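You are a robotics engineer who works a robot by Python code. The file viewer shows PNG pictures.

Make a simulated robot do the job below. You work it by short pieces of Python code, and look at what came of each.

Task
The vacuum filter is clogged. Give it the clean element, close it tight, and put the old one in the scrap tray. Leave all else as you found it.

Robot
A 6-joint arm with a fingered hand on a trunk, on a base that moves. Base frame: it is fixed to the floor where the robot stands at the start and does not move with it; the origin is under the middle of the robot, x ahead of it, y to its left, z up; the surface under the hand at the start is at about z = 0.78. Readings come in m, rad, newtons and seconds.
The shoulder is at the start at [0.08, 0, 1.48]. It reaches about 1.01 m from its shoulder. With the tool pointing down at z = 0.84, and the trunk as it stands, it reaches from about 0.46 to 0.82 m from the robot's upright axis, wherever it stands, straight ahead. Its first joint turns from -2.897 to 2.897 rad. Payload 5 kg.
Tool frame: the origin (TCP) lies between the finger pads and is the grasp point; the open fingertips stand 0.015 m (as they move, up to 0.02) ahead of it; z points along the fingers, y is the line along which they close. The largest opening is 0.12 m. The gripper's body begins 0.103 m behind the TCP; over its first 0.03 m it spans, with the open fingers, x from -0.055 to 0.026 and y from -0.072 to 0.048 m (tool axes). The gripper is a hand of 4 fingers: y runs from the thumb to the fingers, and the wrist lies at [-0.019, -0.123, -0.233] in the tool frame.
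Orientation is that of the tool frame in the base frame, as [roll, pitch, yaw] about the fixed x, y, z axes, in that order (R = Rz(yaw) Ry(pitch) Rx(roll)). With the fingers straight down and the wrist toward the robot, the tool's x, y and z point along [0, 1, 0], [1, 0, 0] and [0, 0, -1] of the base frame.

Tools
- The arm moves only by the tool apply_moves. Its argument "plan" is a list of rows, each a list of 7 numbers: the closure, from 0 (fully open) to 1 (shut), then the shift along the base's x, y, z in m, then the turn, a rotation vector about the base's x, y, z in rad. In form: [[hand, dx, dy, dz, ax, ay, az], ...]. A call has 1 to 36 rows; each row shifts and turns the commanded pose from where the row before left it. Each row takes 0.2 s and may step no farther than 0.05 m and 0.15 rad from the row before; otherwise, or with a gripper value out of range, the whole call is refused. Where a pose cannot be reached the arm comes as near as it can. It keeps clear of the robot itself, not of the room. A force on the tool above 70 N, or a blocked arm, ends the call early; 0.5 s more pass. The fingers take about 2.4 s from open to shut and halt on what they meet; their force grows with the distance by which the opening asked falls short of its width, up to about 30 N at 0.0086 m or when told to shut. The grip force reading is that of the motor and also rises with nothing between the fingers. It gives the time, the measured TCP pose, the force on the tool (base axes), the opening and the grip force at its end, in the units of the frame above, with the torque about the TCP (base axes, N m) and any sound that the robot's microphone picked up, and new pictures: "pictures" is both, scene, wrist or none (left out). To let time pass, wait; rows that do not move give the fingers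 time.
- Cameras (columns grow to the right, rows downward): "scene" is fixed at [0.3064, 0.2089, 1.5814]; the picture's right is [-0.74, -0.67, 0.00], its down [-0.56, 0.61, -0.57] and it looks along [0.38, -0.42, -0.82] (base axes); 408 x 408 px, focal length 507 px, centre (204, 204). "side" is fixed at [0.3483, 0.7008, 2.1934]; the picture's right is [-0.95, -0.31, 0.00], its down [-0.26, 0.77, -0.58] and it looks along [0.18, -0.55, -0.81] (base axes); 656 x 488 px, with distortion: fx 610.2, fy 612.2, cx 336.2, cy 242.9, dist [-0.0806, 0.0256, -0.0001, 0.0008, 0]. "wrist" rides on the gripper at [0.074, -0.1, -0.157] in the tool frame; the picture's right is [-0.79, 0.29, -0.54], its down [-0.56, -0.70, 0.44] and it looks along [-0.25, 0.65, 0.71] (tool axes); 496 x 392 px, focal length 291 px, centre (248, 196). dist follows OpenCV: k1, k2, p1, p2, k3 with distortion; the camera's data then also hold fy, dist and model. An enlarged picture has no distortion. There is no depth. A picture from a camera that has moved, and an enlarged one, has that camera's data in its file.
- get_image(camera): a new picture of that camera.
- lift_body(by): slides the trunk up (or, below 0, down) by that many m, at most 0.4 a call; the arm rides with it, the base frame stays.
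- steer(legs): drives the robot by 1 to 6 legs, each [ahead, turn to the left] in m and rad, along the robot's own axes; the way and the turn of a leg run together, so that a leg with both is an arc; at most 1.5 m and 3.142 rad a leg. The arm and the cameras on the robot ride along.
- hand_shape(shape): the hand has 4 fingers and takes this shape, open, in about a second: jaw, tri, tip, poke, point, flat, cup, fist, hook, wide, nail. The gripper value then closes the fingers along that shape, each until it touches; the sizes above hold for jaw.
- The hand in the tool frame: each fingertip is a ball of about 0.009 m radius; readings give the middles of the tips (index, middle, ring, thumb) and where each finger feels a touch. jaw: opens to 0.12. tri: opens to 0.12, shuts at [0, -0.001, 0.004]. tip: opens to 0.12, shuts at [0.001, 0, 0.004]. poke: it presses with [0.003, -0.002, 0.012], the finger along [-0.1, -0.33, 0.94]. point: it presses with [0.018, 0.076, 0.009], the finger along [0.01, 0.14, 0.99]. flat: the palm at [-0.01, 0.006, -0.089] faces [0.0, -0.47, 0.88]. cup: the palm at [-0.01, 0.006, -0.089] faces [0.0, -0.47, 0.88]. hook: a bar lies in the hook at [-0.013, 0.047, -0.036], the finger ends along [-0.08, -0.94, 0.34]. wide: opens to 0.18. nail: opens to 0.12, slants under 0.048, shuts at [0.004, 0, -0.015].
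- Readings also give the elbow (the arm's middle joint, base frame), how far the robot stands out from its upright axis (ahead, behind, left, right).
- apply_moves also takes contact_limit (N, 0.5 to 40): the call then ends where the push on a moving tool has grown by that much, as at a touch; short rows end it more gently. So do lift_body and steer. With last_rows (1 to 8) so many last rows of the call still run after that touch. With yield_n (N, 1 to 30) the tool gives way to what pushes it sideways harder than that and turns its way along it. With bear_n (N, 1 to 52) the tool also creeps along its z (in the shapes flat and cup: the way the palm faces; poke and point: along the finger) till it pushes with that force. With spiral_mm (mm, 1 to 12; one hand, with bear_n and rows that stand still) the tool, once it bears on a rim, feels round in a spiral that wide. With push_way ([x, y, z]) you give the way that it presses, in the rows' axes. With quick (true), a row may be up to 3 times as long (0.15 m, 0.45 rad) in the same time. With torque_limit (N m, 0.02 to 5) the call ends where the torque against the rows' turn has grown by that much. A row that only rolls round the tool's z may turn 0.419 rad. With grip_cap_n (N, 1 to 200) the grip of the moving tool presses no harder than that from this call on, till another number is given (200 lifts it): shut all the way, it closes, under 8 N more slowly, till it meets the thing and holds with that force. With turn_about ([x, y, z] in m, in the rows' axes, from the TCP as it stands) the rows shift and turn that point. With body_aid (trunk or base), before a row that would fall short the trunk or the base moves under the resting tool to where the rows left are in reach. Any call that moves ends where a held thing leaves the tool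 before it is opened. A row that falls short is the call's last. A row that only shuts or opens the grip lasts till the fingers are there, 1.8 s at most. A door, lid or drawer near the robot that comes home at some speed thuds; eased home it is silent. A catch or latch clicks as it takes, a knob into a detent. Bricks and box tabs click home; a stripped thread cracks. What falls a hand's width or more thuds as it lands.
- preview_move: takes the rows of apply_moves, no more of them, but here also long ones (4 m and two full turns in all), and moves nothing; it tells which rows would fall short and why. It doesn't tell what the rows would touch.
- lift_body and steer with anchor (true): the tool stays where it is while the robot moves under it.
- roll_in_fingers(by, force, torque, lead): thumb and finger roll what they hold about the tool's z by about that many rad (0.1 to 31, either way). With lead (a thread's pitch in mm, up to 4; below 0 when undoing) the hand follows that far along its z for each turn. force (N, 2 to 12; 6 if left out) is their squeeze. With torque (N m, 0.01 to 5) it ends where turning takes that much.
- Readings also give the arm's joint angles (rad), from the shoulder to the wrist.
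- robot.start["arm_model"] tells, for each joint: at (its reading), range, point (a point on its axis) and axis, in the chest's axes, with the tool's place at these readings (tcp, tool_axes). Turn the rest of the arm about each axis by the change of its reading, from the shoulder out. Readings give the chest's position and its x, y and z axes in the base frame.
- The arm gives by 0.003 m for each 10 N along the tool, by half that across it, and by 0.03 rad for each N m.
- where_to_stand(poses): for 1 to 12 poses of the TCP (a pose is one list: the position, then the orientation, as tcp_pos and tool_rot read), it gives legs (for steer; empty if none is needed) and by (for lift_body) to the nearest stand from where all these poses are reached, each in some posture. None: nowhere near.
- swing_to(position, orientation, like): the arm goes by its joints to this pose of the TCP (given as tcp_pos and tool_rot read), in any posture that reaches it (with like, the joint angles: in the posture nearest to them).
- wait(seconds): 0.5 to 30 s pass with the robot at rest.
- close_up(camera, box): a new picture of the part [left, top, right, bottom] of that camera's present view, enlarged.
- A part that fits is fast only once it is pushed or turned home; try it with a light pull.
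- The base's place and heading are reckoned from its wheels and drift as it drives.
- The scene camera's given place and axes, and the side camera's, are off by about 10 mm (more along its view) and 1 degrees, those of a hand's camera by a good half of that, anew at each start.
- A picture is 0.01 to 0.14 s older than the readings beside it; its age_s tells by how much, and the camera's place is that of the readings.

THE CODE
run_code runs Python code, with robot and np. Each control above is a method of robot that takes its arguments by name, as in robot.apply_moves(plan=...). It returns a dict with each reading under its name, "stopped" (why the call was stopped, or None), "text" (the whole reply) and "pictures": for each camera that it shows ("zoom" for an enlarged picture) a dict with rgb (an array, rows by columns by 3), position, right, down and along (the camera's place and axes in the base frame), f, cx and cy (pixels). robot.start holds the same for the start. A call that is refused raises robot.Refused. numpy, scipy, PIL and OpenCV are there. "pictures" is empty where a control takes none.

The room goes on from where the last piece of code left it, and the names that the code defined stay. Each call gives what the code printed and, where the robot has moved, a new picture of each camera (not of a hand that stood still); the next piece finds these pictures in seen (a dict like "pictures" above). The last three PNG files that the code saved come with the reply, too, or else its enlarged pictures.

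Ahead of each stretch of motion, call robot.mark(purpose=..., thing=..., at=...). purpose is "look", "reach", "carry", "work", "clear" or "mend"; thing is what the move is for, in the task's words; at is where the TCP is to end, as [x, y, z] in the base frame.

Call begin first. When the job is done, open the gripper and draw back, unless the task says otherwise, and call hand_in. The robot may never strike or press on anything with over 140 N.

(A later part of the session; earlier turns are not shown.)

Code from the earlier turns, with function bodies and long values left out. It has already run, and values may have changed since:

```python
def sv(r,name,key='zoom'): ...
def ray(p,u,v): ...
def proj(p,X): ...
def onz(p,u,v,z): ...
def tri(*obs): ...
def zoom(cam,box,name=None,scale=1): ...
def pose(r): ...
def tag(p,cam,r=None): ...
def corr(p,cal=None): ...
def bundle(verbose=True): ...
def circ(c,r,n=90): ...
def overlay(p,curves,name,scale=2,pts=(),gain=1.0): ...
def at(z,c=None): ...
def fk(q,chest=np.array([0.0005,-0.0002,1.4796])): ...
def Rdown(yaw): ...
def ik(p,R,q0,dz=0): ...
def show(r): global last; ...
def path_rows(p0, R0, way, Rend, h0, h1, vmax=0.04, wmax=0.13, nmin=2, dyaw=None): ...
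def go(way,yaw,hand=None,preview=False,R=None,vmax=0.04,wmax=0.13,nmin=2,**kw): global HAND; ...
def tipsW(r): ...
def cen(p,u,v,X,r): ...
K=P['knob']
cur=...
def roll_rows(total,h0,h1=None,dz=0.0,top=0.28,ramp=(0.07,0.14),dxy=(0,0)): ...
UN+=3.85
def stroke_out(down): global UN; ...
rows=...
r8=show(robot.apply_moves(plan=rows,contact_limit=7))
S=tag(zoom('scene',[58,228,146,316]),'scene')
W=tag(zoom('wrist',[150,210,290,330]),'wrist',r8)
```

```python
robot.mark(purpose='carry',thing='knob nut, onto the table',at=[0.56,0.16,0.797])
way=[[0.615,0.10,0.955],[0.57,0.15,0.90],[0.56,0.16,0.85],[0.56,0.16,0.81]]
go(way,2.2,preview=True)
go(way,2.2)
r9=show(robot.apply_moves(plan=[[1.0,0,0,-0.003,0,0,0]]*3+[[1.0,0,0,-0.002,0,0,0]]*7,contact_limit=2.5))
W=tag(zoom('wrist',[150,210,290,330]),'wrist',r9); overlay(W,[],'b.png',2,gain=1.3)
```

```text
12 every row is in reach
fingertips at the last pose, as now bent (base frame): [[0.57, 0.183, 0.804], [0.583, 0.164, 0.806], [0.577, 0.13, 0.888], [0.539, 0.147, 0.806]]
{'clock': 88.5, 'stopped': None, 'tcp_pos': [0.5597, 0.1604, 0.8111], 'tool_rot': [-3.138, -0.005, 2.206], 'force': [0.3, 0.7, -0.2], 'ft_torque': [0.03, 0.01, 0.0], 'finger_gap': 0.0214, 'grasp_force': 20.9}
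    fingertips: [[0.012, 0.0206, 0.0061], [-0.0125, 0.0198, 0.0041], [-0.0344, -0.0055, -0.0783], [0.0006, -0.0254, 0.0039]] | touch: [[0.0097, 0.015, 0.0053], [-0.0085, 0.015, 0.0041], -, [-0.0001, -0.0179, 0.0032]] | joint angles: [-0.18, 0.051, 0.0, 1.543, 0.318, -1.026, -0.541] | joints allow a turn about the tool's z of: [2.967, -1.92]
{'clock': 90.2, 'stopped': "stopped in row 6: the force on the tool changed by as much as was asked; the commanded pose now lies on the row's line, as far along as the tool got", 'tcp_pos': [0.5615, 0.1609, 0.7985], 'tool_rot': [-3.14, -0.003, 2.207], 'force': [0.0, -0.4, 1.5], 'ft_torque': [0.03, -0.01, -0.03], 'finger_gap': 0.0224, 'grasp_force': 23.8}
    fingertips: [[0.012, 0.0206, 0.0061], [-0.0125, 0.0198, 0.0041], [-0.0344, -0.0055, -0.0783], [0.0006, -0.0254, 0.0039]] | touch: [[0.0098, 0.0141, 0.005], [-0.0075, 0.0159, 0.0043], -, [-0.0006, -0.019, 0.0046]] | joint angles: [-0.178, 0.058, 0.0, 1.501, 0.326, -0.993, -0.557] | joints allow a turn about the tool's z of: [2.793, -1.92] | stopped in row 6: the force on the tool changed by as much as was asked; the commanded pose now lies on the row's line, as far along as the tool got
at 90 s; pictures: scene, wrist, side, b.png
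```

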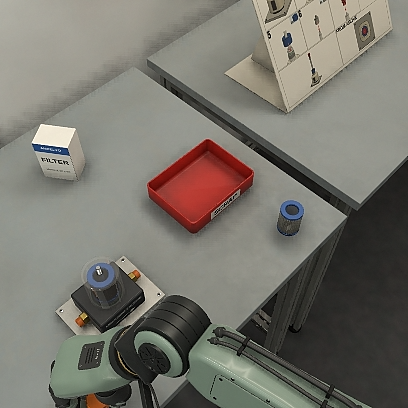

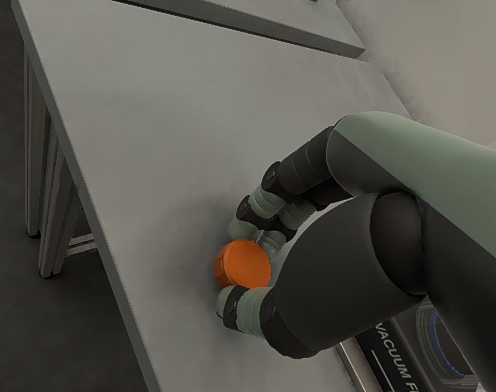

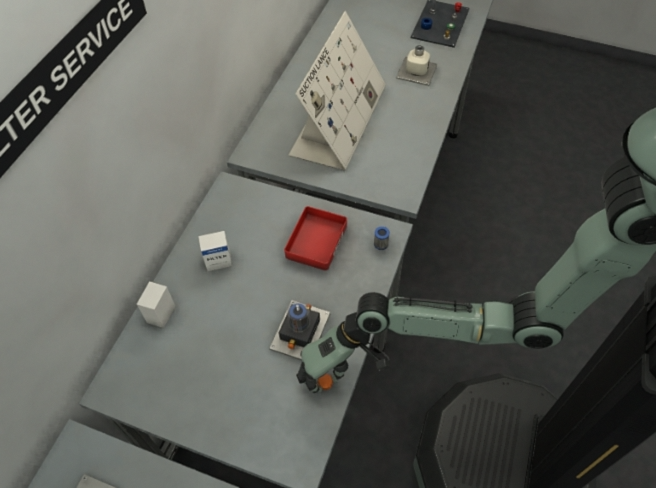

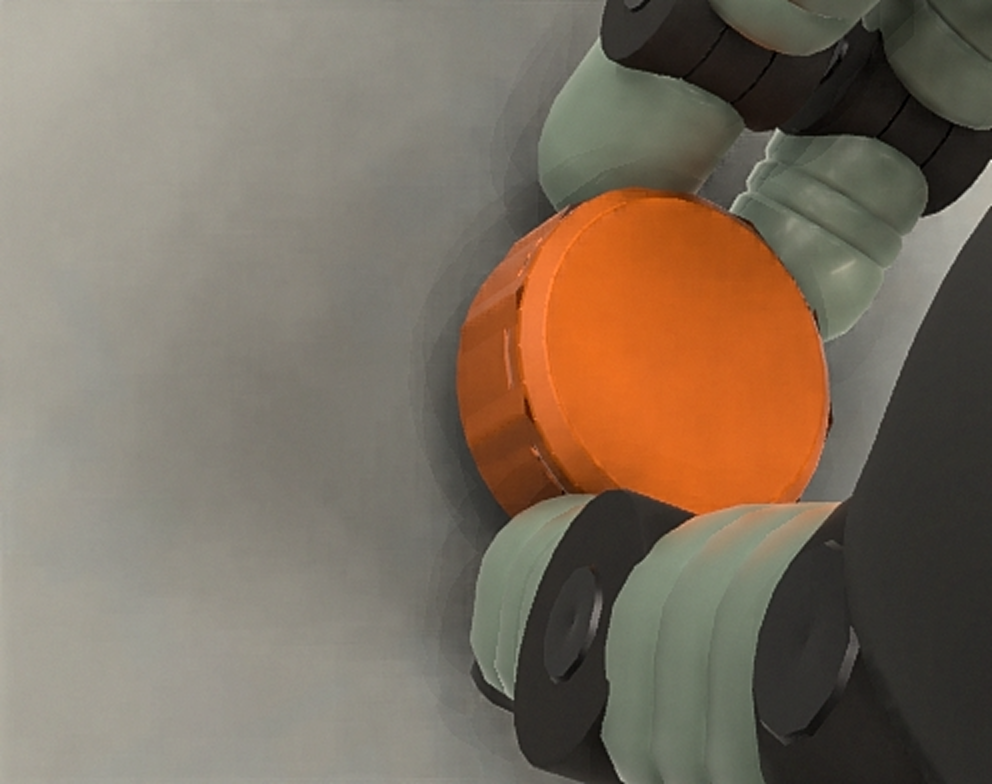

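```python
KNOB_SET=dict(p=pose(r9)[0],yaw=2.207)
S20=tag(zoom('scene',[68,248,136,316]),'scene'); D20=tag(zoom('side',[272,292,326,350]),'side')
cur2=[circ(at(0.8965),0.028),circ(at(0.8965),0.0045),circ(at(0.911),0.004),circ(at(0.829),0.029),circ(at(0.8897),0.021)]
overlay(S20,cur2,'a.png',3,gain=1.3); overlay(D20,cur2,'b.png',2,gain=1.3)
```

```text
at 90 s; pictures: a.png, b.png
```

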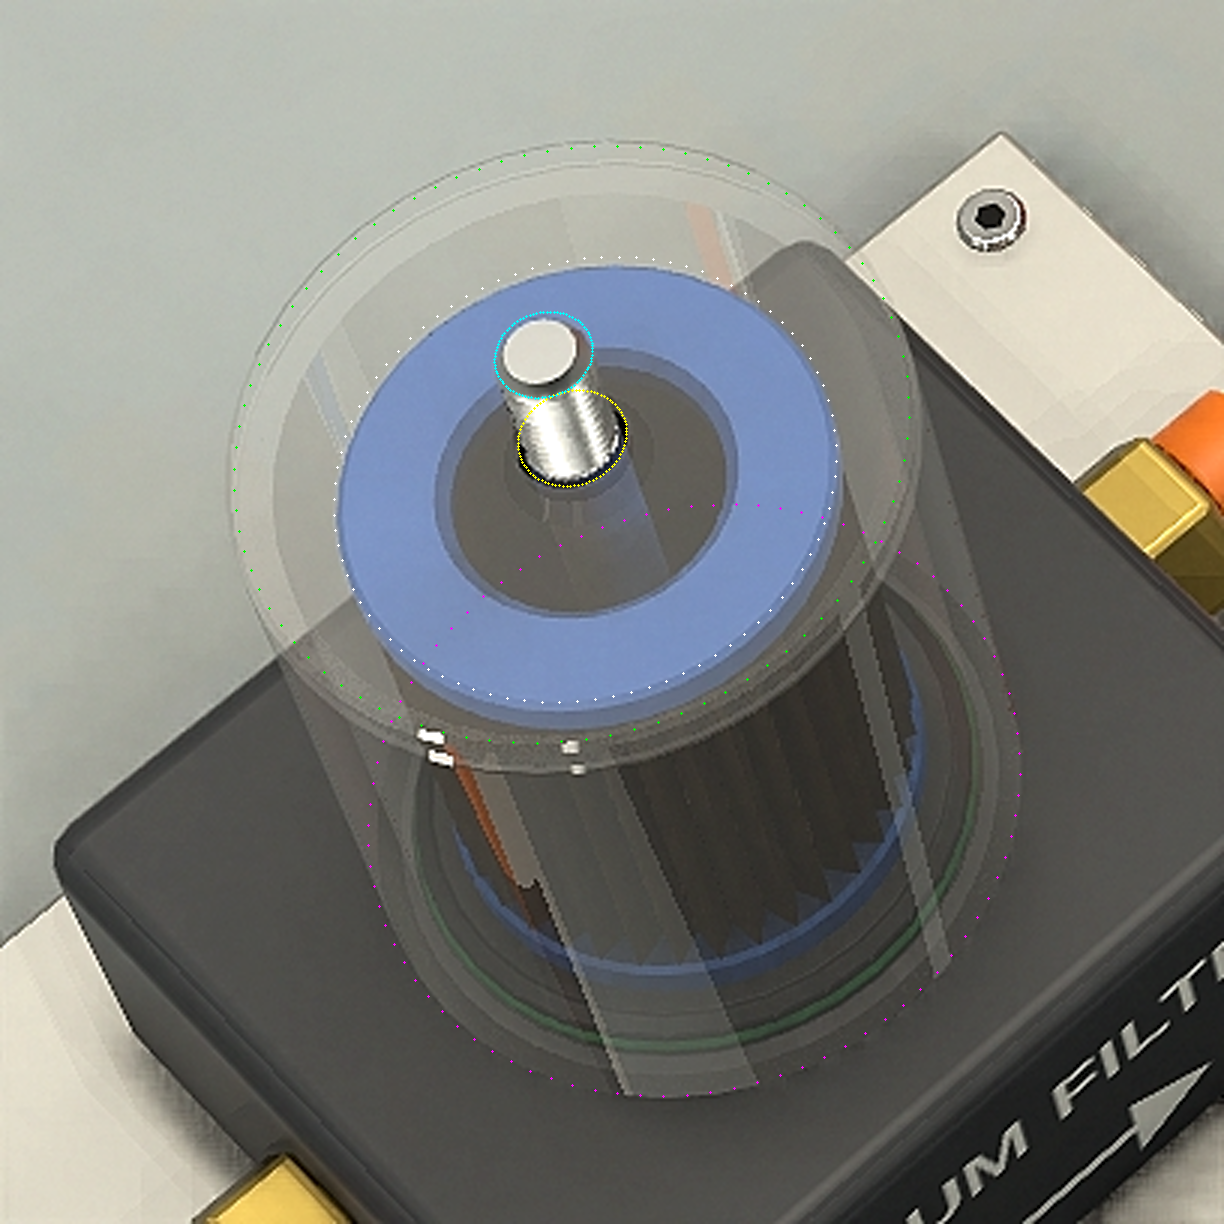

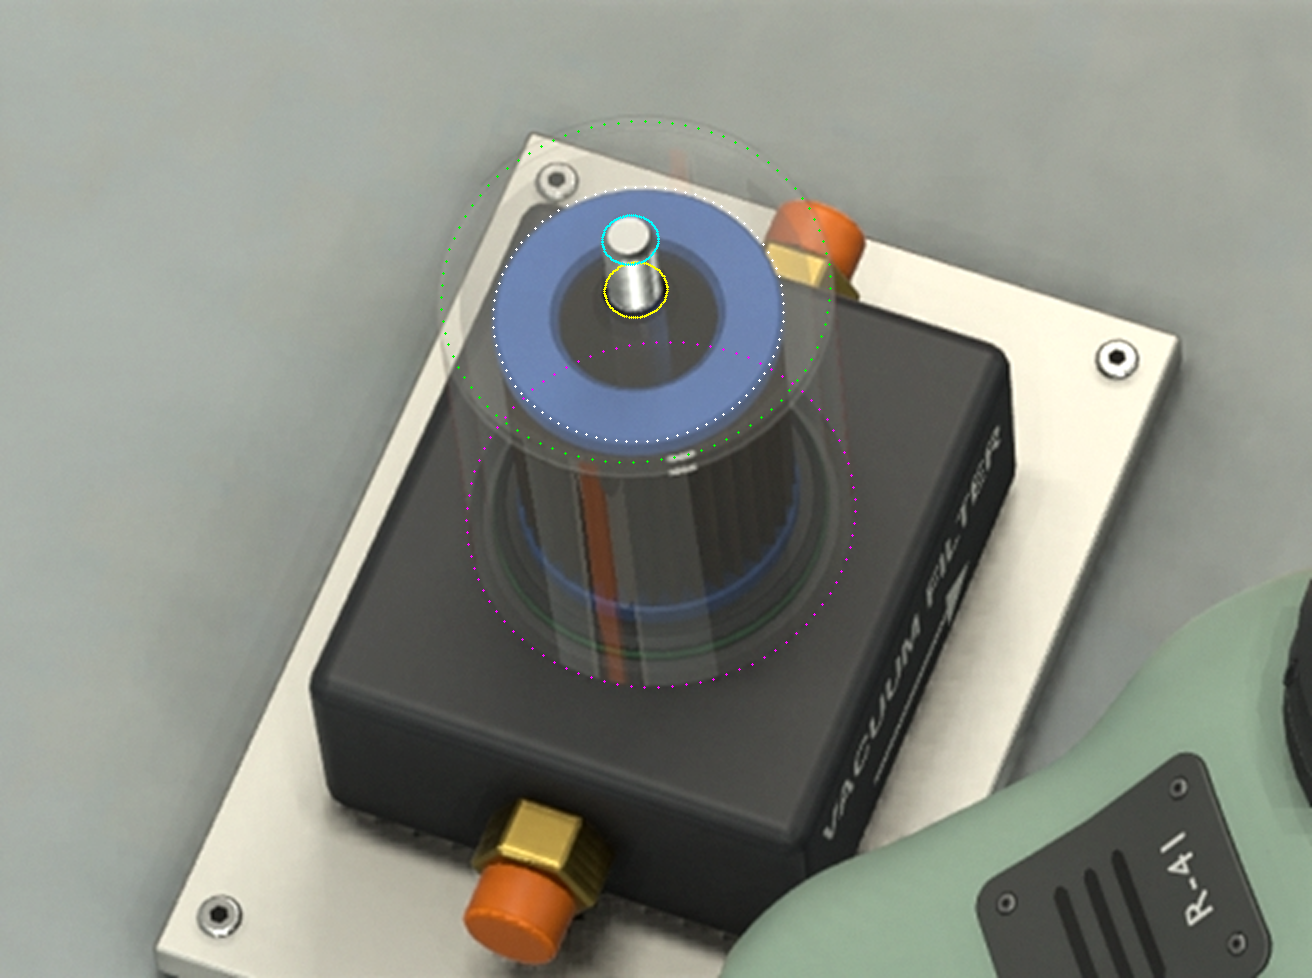

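```python
robot.mark(purpose='clear',thing='knob nut',at=[0.5615,0.161,0.85])
show(robot.apply_moves(plan=[[0.56,0,0,0,0,0,0]])); HAND=0.56
robot.mark(purpose='reach',thing='filter bowl',at=[0.6655,0.0425,0.884])
way=[[0.5615,0.161,0.86],[0.59,0.13,0.93],[0.645,0.066,0.948],[0.6655,0.0425,0.925],[0.6655,0.0425,0.884]]
r10=go(way,2.2,0.27)
W=tag(zoom('wrist',[130,170,330,350]),'wrist',r10); overlay(W,cur2,'b.png',2,gain=1.3)
Dk=tag(zoom('side',[290,350,360,410],'a.png'),'side')
```

```text
{'clock': 91.8, 'stopped': None, 'tcp_pos': [0.5602, 0.1605, 0.7987], 'tool_rot': [-3.139, -0.003, 2.207], 'force': [-0.1, 0.3, -0.5], 'ft_torque': [-0.01, 0.0, 0.02], 'finger_gap': 0.0537, 'grasp_force': 0.0}
    mean force: [0.0, 0.04, 0.29] | fingertips: [[0.0106, 0.0361, 0.0051], [-0.0111, 0.0341, 0.0046], [-0.0336, -0.0077, -0.0659], [-0.0007, -0.0372, 0.003]] | joint angles: [-0.178, 0.054, 0.0, 1.504, 0.326, -0.993, -0.559] | joints allow a turn about the tool's z of: [2.793, -1.92]
{'clock': 94.4, 'stopped': None, 'tcp_pos': [0.6649, 0.0436, 0.8857], 'tool_rot': [-3.141, 0.001, 2.202], 'force': [-0.7, 0.0, 0.3], 'ft_torque': [-0.02, -0.02, 0.0], 'finger_gap': 0.0868, 'grasp_force': 0.0}
    fingertips: [[0.0123, 0.0518, 0.0053], [-0.0108, 0.0524, 0.004], [-0.0336, -0.0077, -0.0659], [0.0001, -0.0539, 0.0031]] | joint angles: [0.089, 0.298, 0.0, 1.433, 0.429, -1.246, -0.756] | joints allow a turn about the tool's z of: [2.793, -1.396]
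at 94 s; pictures: scene, wrist, side, b.png, a.png
```

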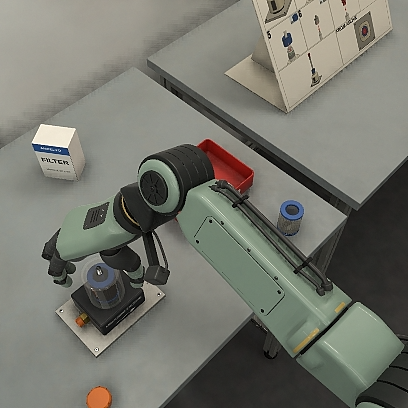

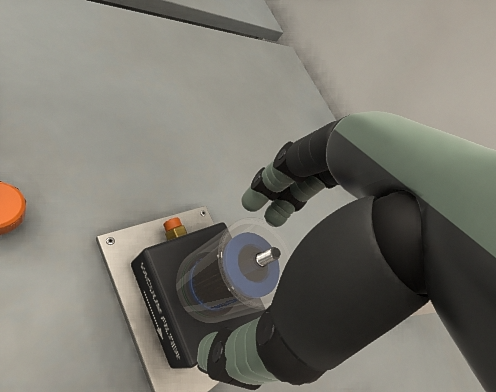

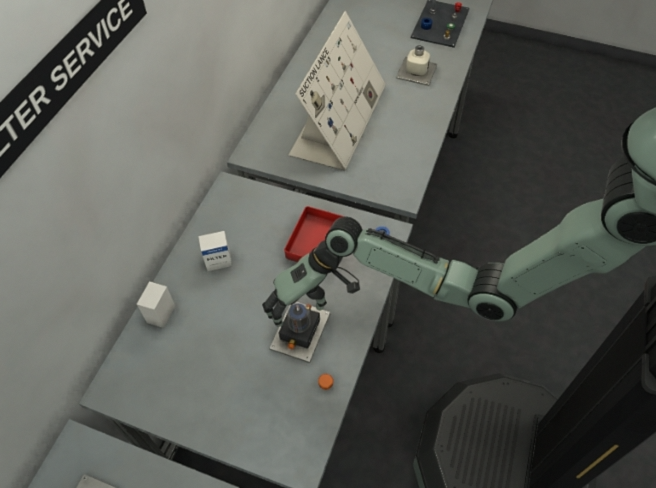

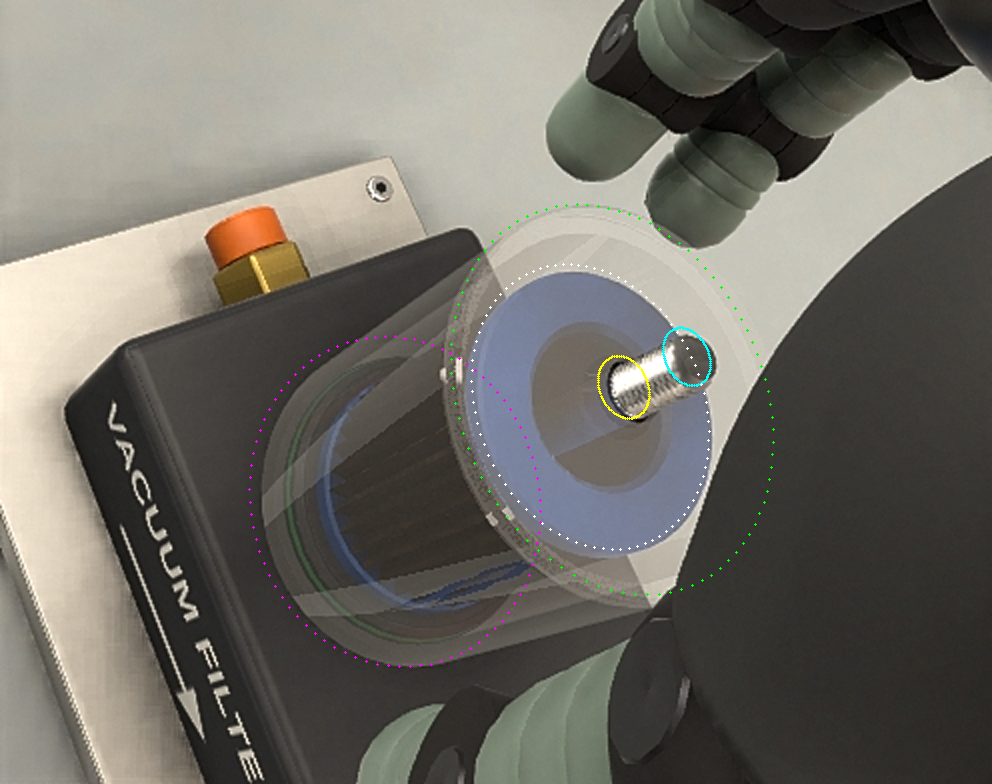

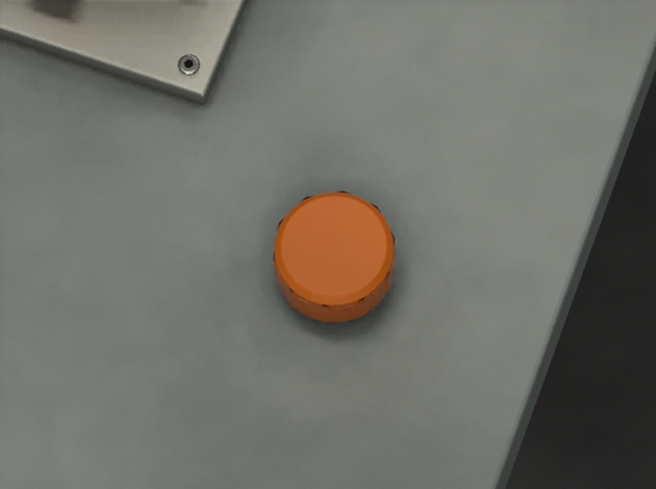

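```python
robot.mark(purpose='carry',thing='filter bowl, off the stud and onto the table',at=[0.70,0.21,0.837])
r11=show(robot.apply_moves(plan=[[1.0,0,0,0,0,0,0]]*3,grip_cap_n=18)); HAND=1.0
WB0=tag(zoom('wrist',[130,170,330,350]),'wrist',r11); overlay(WB0,cur2,'a.png',2,gain=1.3)
WB0z=tag(zoom('wrist',[215,215,300,285]),'wrist',r11)
r12=show(robot.apply_moves(plan=[[1.0,0,0,0.003,0,0,0]]+[[1.0,0,0,0.005,0,0,0]]*4,contact_limit=14))
W=tag(zoom('wrist',[130,170,330,350]),'wrist',r12); overlay(W,[],'b.png',2,gain=1.3)
S=tag(zoom('scene',[58,228,146,316]),'scene'); overlay(S,[],'c.png',2,gain=1.3)
```

```text
{'clock': 97.1, 'stopped': None, 'tcp_pos': [0.6649, 0.044, 0.8861], 'tool_rot': [-3.141, 0.002, 2.202], 'force': [2.1, 1.0, 0.4], 'ft_torque': [-0.03, 0.01, -0.01], 'finger_gap': 0.0479, 'grasp_force': 18.2}
    mean force: [0.25, 0.5, 0.06] | fingertips: [[0.0127, 0.0319, 0.0053], [-0.0109, 0.0339, 0.0055], [-0.0327, -0.0066, -0.0753], [0.0001, -0.0352, 0.0038]] | touch: [[0.0093, 0.0272, 0.0045], [-0.0095, 0.0282, 0.0053], -, [-0.0005, -0.0275, 0.0044]] | joint angles: [0.087, 0.298, 0.0, 1.435, 0.429, -1.246, -0.754] | joints allow a turn about the tool's z of: [2.793, -1.396]
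{'clock': 98.5, 'stopped': None, 'tcp_pos': [0.6652, 0.0435, 0.9074], 'tool_rot': [-3.141, 0.002, 2.2], 'force': [0.5, 1.0, 0.2], 'ft_torque': [0.01, 0.01, 0.0], 'finger_gap': 0.0475, 'grasp_force': 18.2}
    fingertips: [[0.0127, 0.0319, 0.0053], [-0.0121, 0.0344, 0.0047], [-0.0326, -0.0053, -0.0786], [-0.0009, -0.0365, 0.0046]] | touch: [[0.0093, 0.0262, 0.0052], [-0.0097, 0.027, 0.0043], -, [0.0003, -0.0286, 0.0041]] | joint angles: [0.089, 0.304, 0.0, 1.492, 0.421, -1.302, -0.73] | joints allow a turn about the tool's z of: [2.967, -1.396]
at 99 s; pictures: scene, wrist, side, a.png, b.png, c.png
```

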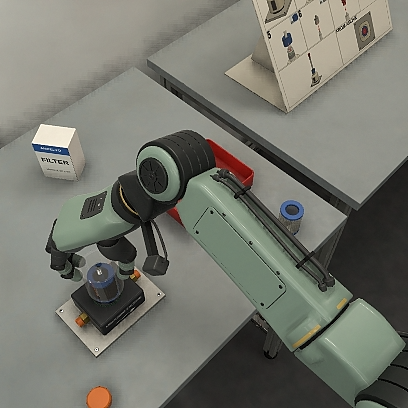

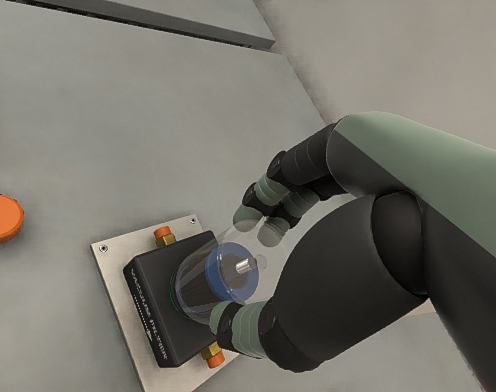

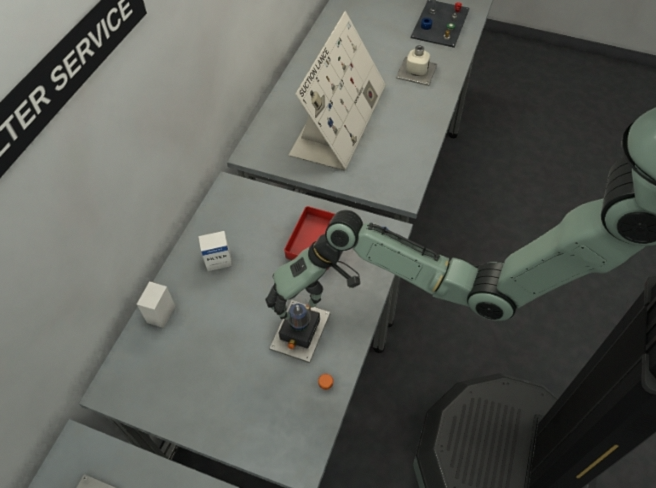

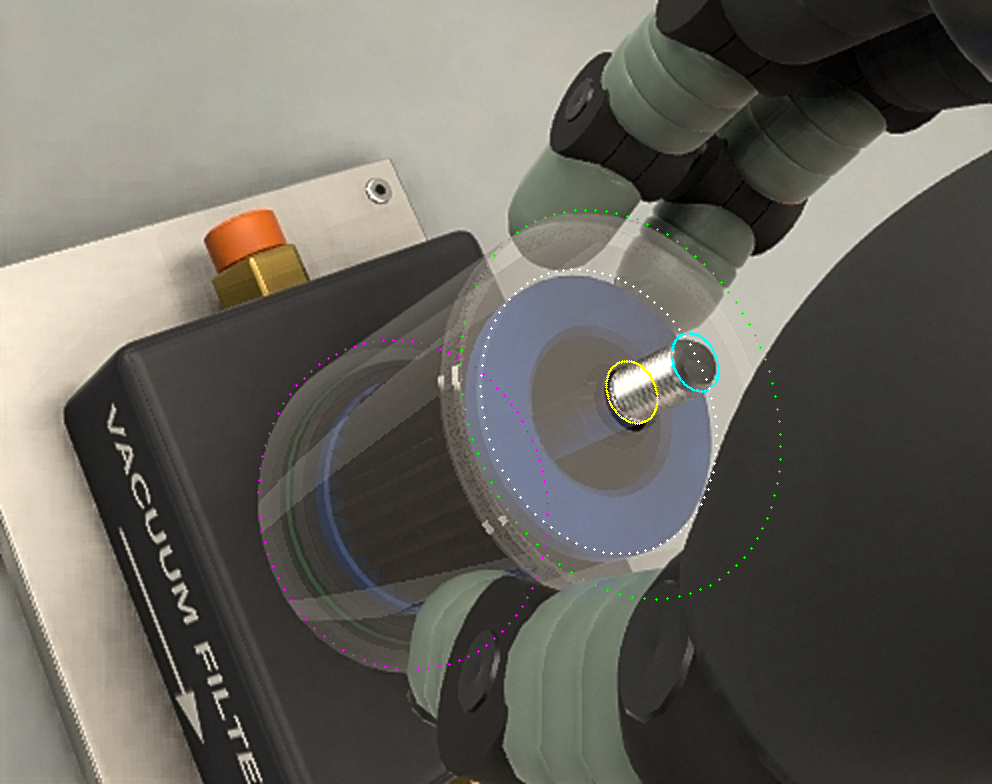

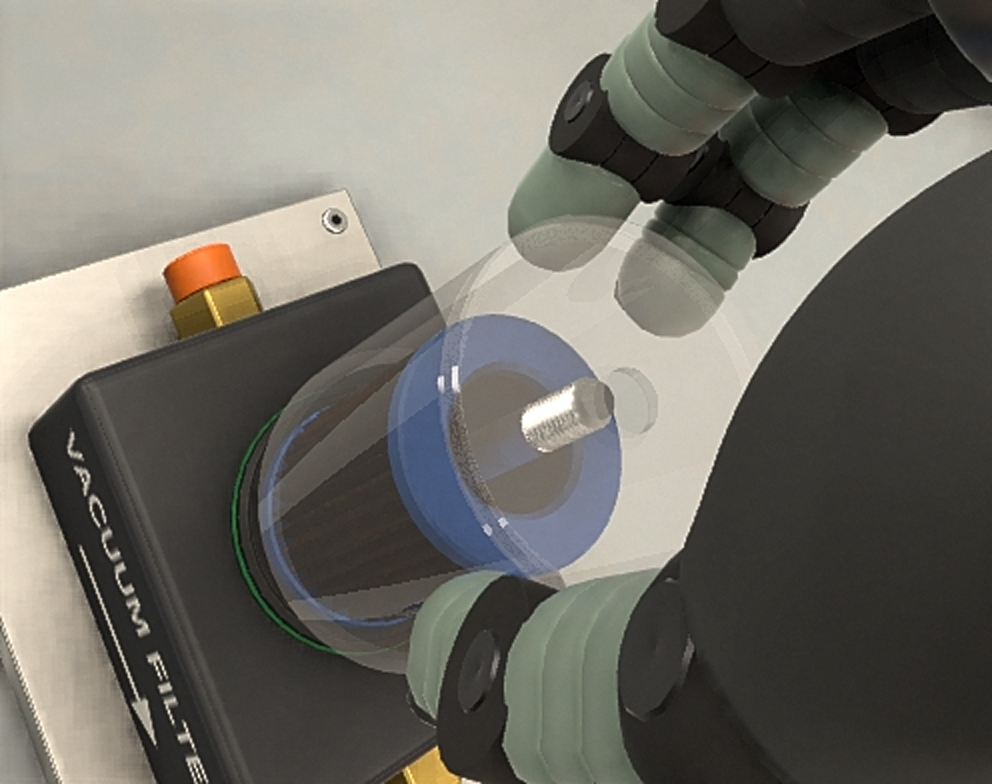

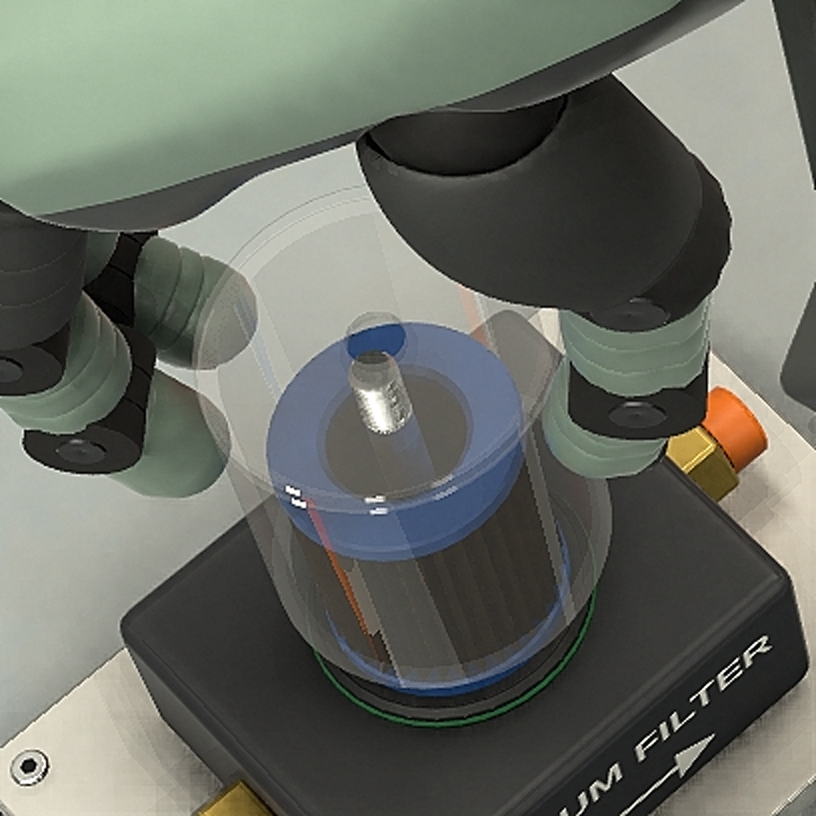

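```python
BOWL_SEAT=pose(r11)[0]
way=[[0.6652,0.0435,0.95],[0.6652,0.0435,0.987],[0.675,0.09,0.995],[0.688,0.165,0.955],[0.69,0.20,0.89],[0.69,0.20,0.847]]
go(way,2.2,preview=True,vmax=0.03)
go(way,2.2,vmax=0.03)
r13=show(robot.apply_moves(plan=[[1.0,0,0,-0.003,0,0,0]]*2+[[1.0,0,0,-0.002,0,0,0]]*6,contact_limit=2.5))
W=tag(zoom('wrist',[130,170,330,350]),'wrist',r13); overlay(W,[],'b.png',2,gain=1.3)
S21=tag(zoom('scene',[68,248,136,316]),'scene'); overlay(S21,[],'c.png',2,gain=1.3)
```

```text
16 every row is in reach
fingertips at the last pose, as now bent (base frame): [[0.709, 0.228, 0.842], [0.725, 0.21, 0.842], [0.706, 0.169, 0.925], [0.662, 0.178, 0.843]]
{'clock': 102.2, 'stopped': None, 'tcp_pos': [0.6894, 0.1996, 0.8472], 'tool_rot': [-3.14, 0.001, 2.201], 'force': [0.2, 1.0, -0.9], 'ft_torque': [0.01, -0.04, -0.04], 'finger_gap': 0.0472, 'grasp_force': 17.9}
    fingertips: [[0.0127, 0.0319, 0.0053], [-0.0121, 0.0344, 0.0047], [-0.0326, -0.0053, -0.0786], [-0.0009, -0.0365, 0.0046]] | touch: [[0.0098, 0.0272, 0.0045], [-0.0104, 0.027, 0.005], -, [-0.0002, -0.0296, 0.0051]] | joint angles: [-0.211, 0.398, 0.0, 1.173, 0.295, -0.988, -0.508] | joints allow a turn about the tool's z of: [1.745, -0.873]
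{'clock': 103.9, 'stopped': "stopped in row 6: the force on the tool changed by as much as was asked; the commanded pose now lies on the row's line, as far along as the tool got", 'tcp_pos': [0.6912, 0.1997, 0.8376], 'tool_rot': [-3.14, 0.001, 2.201], 'force': [0.5, 0.4, 0.3], 'ft_torque': [-0.02, 0.03, 0.01], 'finger_gap': 0.0472, 'grasp_force': 17.3}
    fingertips: [[0.0127, 0.0319, 0.0053], [-0.0124, 0.0333, 0.0053], [-0.0326, -0.0053, -0.0786], [-0.0009, -0.0365, 0.0046]] | touch: [[0.009, 0.0261, 0.0043], [-0.0108, 0.0268, 0.0044], -, [-0.0002, -0.0291, 0.0041]] | joint angles: [-0.211, 0.405, 0.0, 1.134, 0.3, -0.956, -0.518] | joints allow a turn about the tool's z of: [1.745, -0.873] | stopped in row 6: the force on the tool changed by as much as was asked; the commanded pose now lies on the row's line, as far along as the tool got
at 104 s; pictures: scene, wrist, side, b.png, c.png
```

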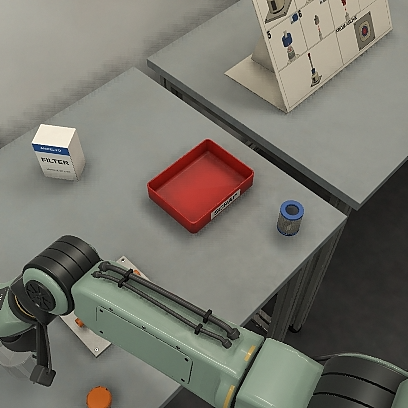

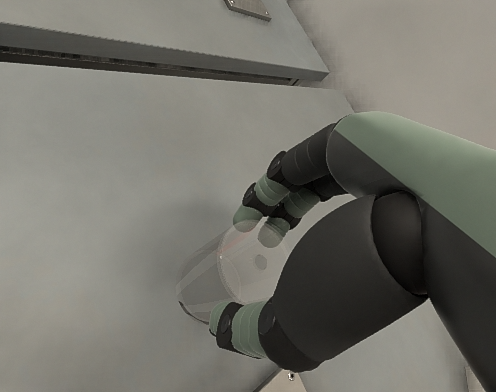

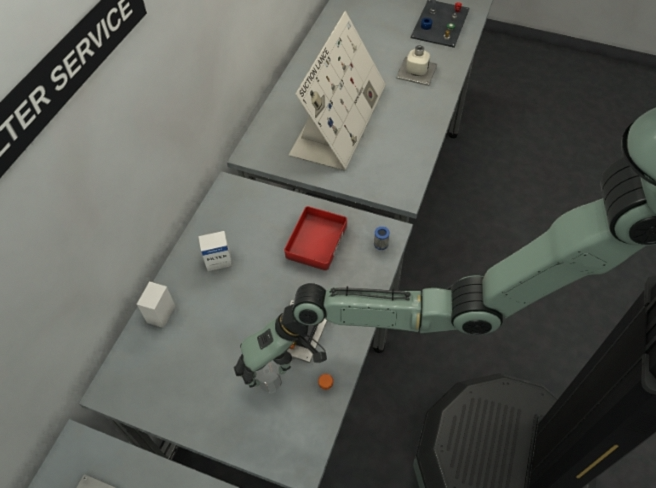

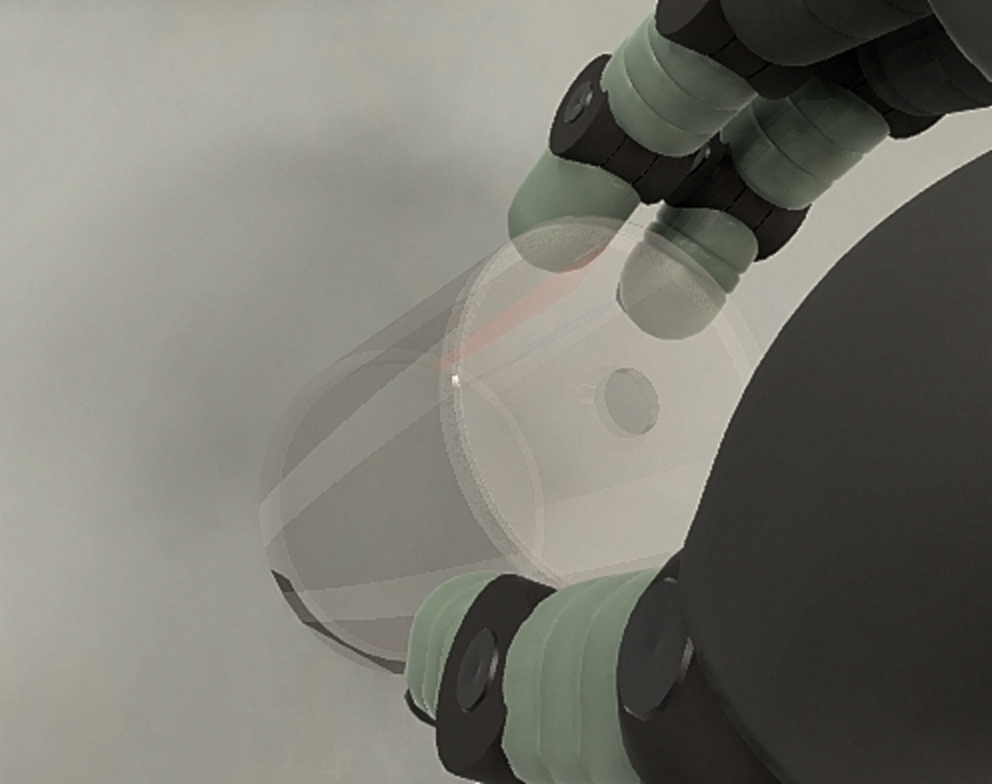

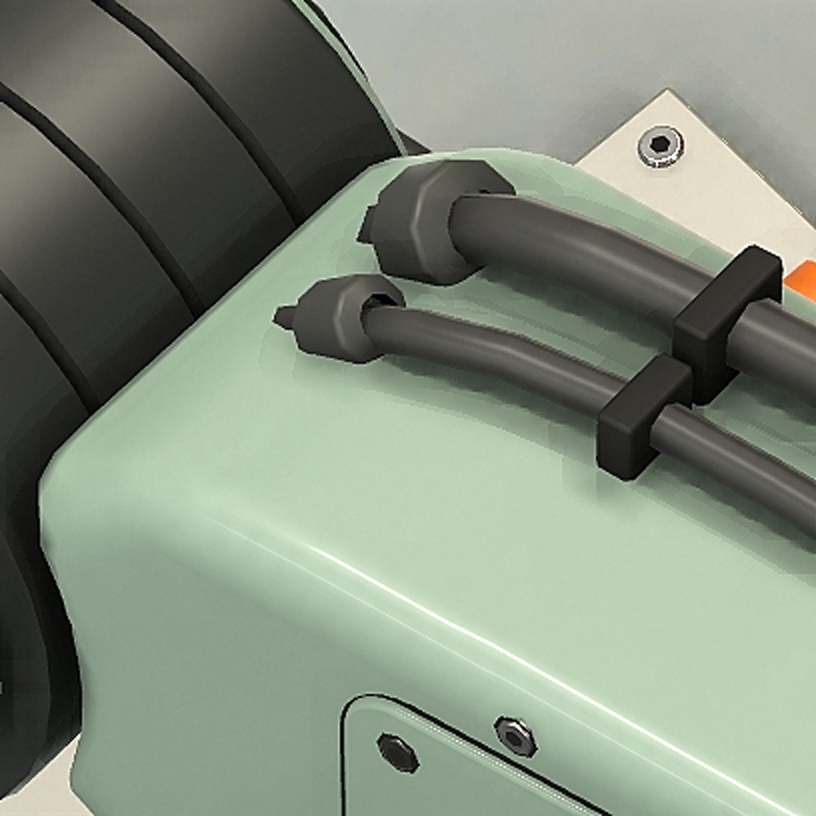

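```python
robot.mark(purpose='clear',thing='filter bowl',at=[0.691,0.20,0.89])
r14=show(robot.apply_moves(plan=[[0.33,0,0,0,0,0,0]])); HAND=0.33
BOWL_SET=pose(r14)[0]
WBs=tag(zoom('wrist',[130,170,330,350]),'wrist',r14); overlay(WBs,[],'a.png',2,gain=1.3)
robot.mark(purpose='reach',thing='old filter element',at=[0.665,0.0435,0.880])
way=[[BOWL_SET[0],BOWL_SET[1],0.885],[0.682,0.15,0.935],[0.669,0.07,0.945],[0.6652,0.0435,0.918],[0.6652,0.0435,0.879]]
r15=go(way,2.2,0.42)
cur3=[circ(at(0.8885),0.021),circ(at(0.8885),0.012),circ(at(0.912),0.004),circ(at(0.8325),0.021)]
W=tag(zoom('wrist',[130,170,330,350]),'wrist',r15); overlay(W,cur3,'b.png',2,gain=1.3)
S21=tag(zoom('scene',[68,248,136,316]),'scene'); overlay(S21,cur3,'c.png',2,gain=1.5)
```

```text
{'clock': 105.6, 'stopped': None, 'tcp_pos': [0.6912, 0.1997, 0.8376], 'tool_rot': [-3.14, 0.001, 2.201], 'force': [0.7, 0.4, -0.4], 'ft_torque': [-0.03, 0.0, 0.02], 'finger_gap': 0.0819, 'grasp_force': 0.1}
    mean force: [-0.29, -0.05, -0.28] | fingertips: [[0.0116, 0.0486, 0.0049], [-0.0113, 0.0491, 0.0051], [-0.0331, -0.0081, -0.0659], [0.0003, -0.0517, 0.0039]] | joint angles: [-0.211, 0.403, 0.0, 1.134, 0.302, -0.956, -0.52] | joints allow a turn about the tool's z of: [1.745, -0.873]
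{'clock': 107.9, 'stopped': None, 'tcp_pos': [0.6649, 0.0423, 0.8778], 'tool_rot': [-3.14, 0.001, 2.201], 'force': [0.2, -0.7, 0.6], 'ft_torque': [-0.02, -0.01, -0.03], 'finger_gap': 0.0703, 'grasp_force': 0.0}
    fingertips: [[0.0116, 0.0445, 0.0053], [-0.0106, 0.0444, 0.0055], [-0.0331, -0.0081, -0.0659], [0.0, -0.045, 0.0028]] | joint angles: [0.091, 0.297, 0.0, 1.415, 0.435, -1.23, -0.766] | joints allow a turn about the tool's z of: [2.618, -1.222]
at 108 s; pictures: scene, wrist, side, a.png, b.png, c.png
```

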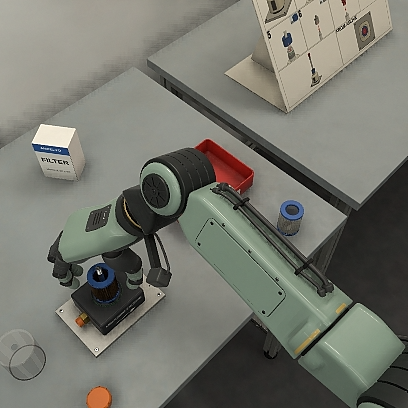

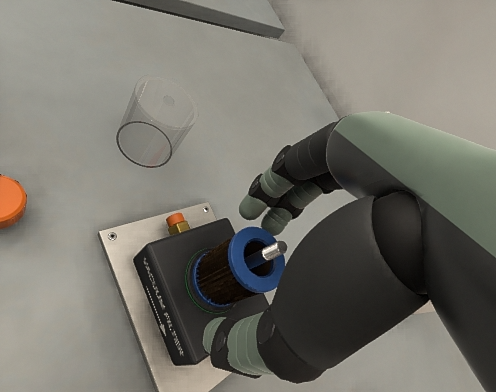

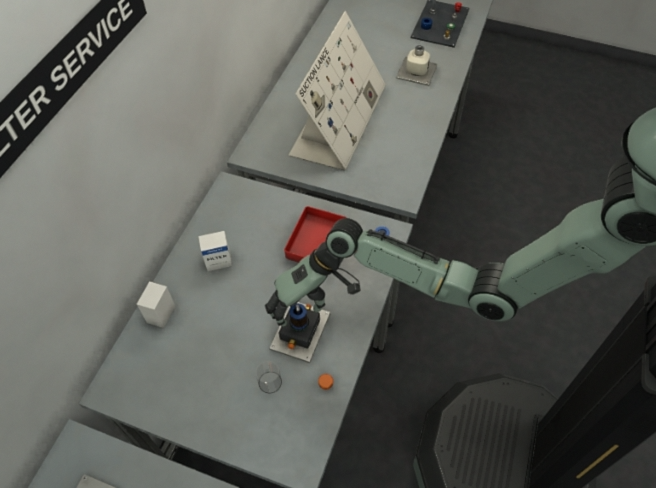

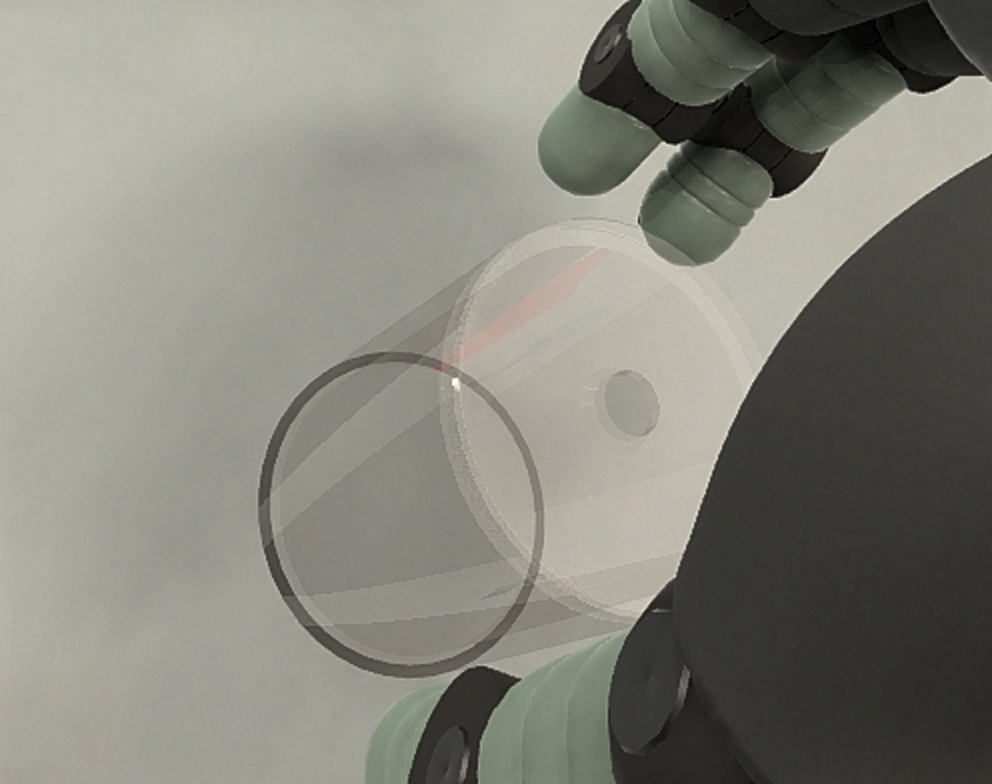

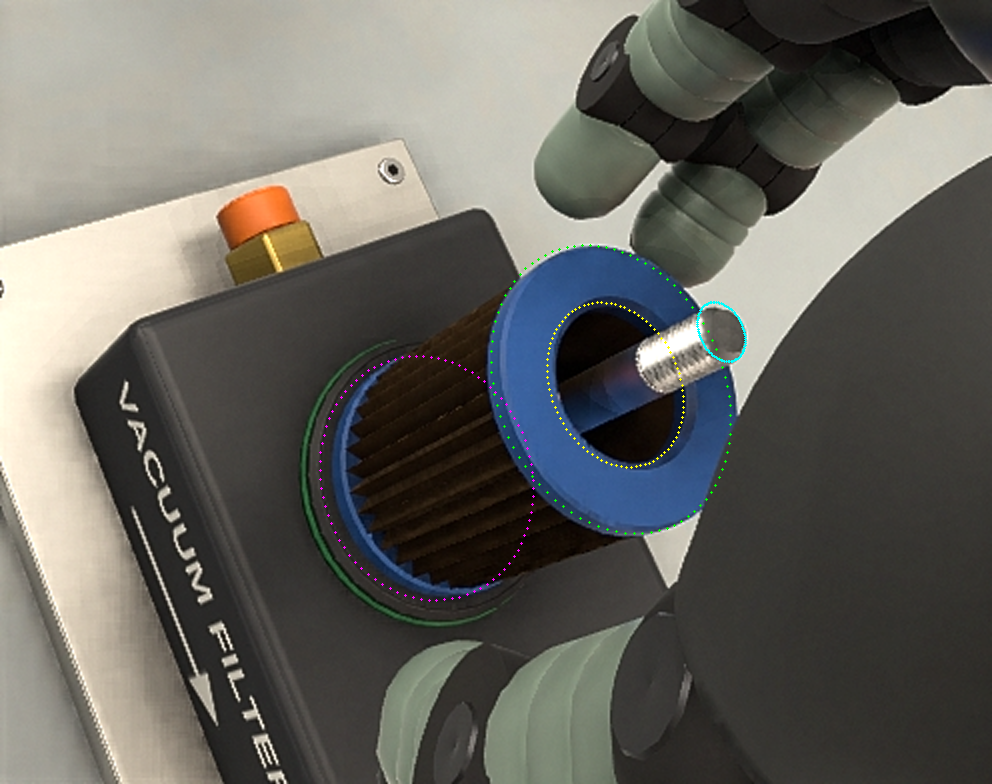

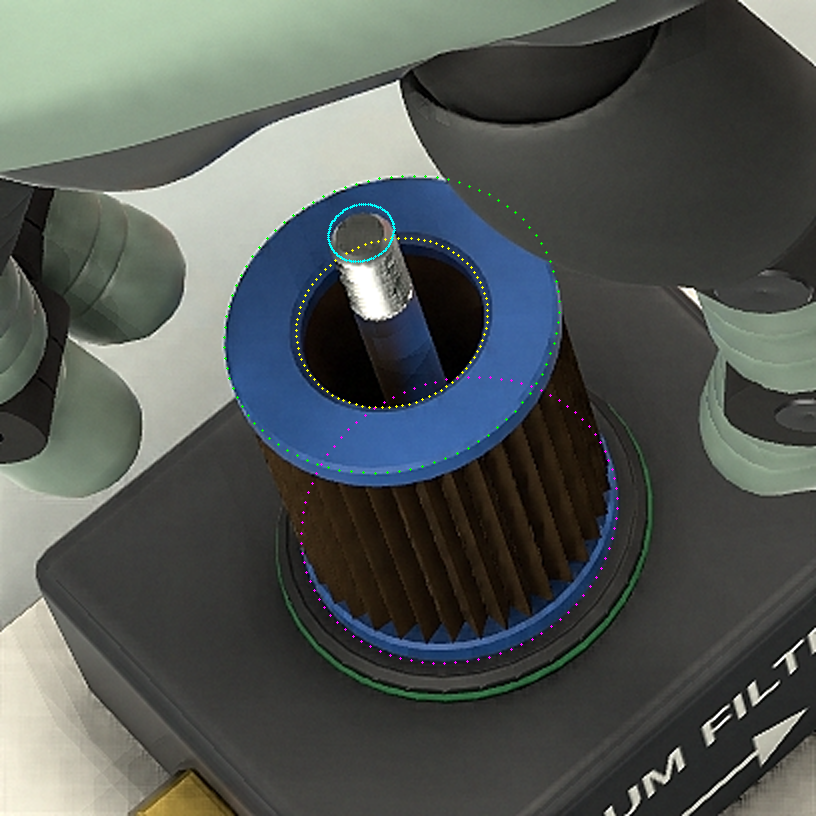

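```python
robot.mark(purpose='carry',thing='old filter element, to the scrap tray',at=[0.7165,-0.2385,0.829])
r16=show(robot.apply_moves(plan=[[1.0,0,0,0,0,0,0]],grip_cap_n=14)); HAND=1.0
WE0=tag(zoom('wrist',[130,170,330,350]),'wrist',r16); overlay(WE0,cur3,'a.png',2,gain=1.3)
r17=show(robot.apply_moves(plan=[[1.0,0,0,0.003,0,0,0]]+[[1.0,0,0,0.005,0,0,0]]*4,contact_limit=14))
W=tag(zoom('wrist',[130,170,330,350]),'wrist',r17); overlay(W,[],'b.png',2,gain=1.3)
S=tag(zoom('scene',[58,228,146,316]),'scene'); overlay(S,[],'c.png',2,gain=1.3)
```

```text
{'clock': 110.2, 'stopped': None, 'tcp_pos': [0.6651, 0.0428, 0.8792], 'tool_rot': [-3.141, 0.002, 2.201], 'force': [2.2, 1.3, 0.1], 'ft_torque': [-0.01, -0.06, -0.01], 'finger_gap': 0.0316, 'grasp_force': 14.5}
    mean force: [0.61, 0.55, 0.24] | fingertips: [[0.0125, 0.0239, 0.005], [-0.0115, 0.0255, 0.0045], [-0.0334, -0.0083, -0.0723], [0.0018, -0.027, 0.004]] | touch: [[0.0082, 0.0195, 0.0052], [-0.0083, 0.0195, 0.0048], -, [0.0011, -0.0209, 0.0023]] | joint angles: [0.091, 0.298, 0.0, 1.414, 0.435, -1.225, -0.766] | joints allow a turn about the tool's z of: [2.618, -1.222]
{'clock': 111.5, 'stopped': None, 'tcp_pos': [0.6627, 0.0437, 0.9021], 'tool_rot': [-3.14, 0.002, 2.201], 'force': [-0.5, 0.2, -0.2], 'ft_torque': [-0.03, 0.03, -0.04], 'finger_gap': 0.031, 'grasp_force': 13.6}
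    fingertips: [[0.0113, 0.0239, 0.0059], [-0.0122, 0.0238, 0.0048], [-0.0323, -0.0052, -0.0784], [0.0018, -0.027, 0.004]] | touch: [[0.0079, 0.0179, 0.0055], [-0.0088, 0.0178, 0.0049], -, [0.0007, -0.0202, 0.0028]] | joint angles: [0.089, 0.298, 0.0, 1.482, 0.424, -1.29, -0.737] | joints allow a turn about the tool's z of: [2.793, -1.396]
at 112 s; pictures: scene, wrist, side, a.png, b.png, c.png
```

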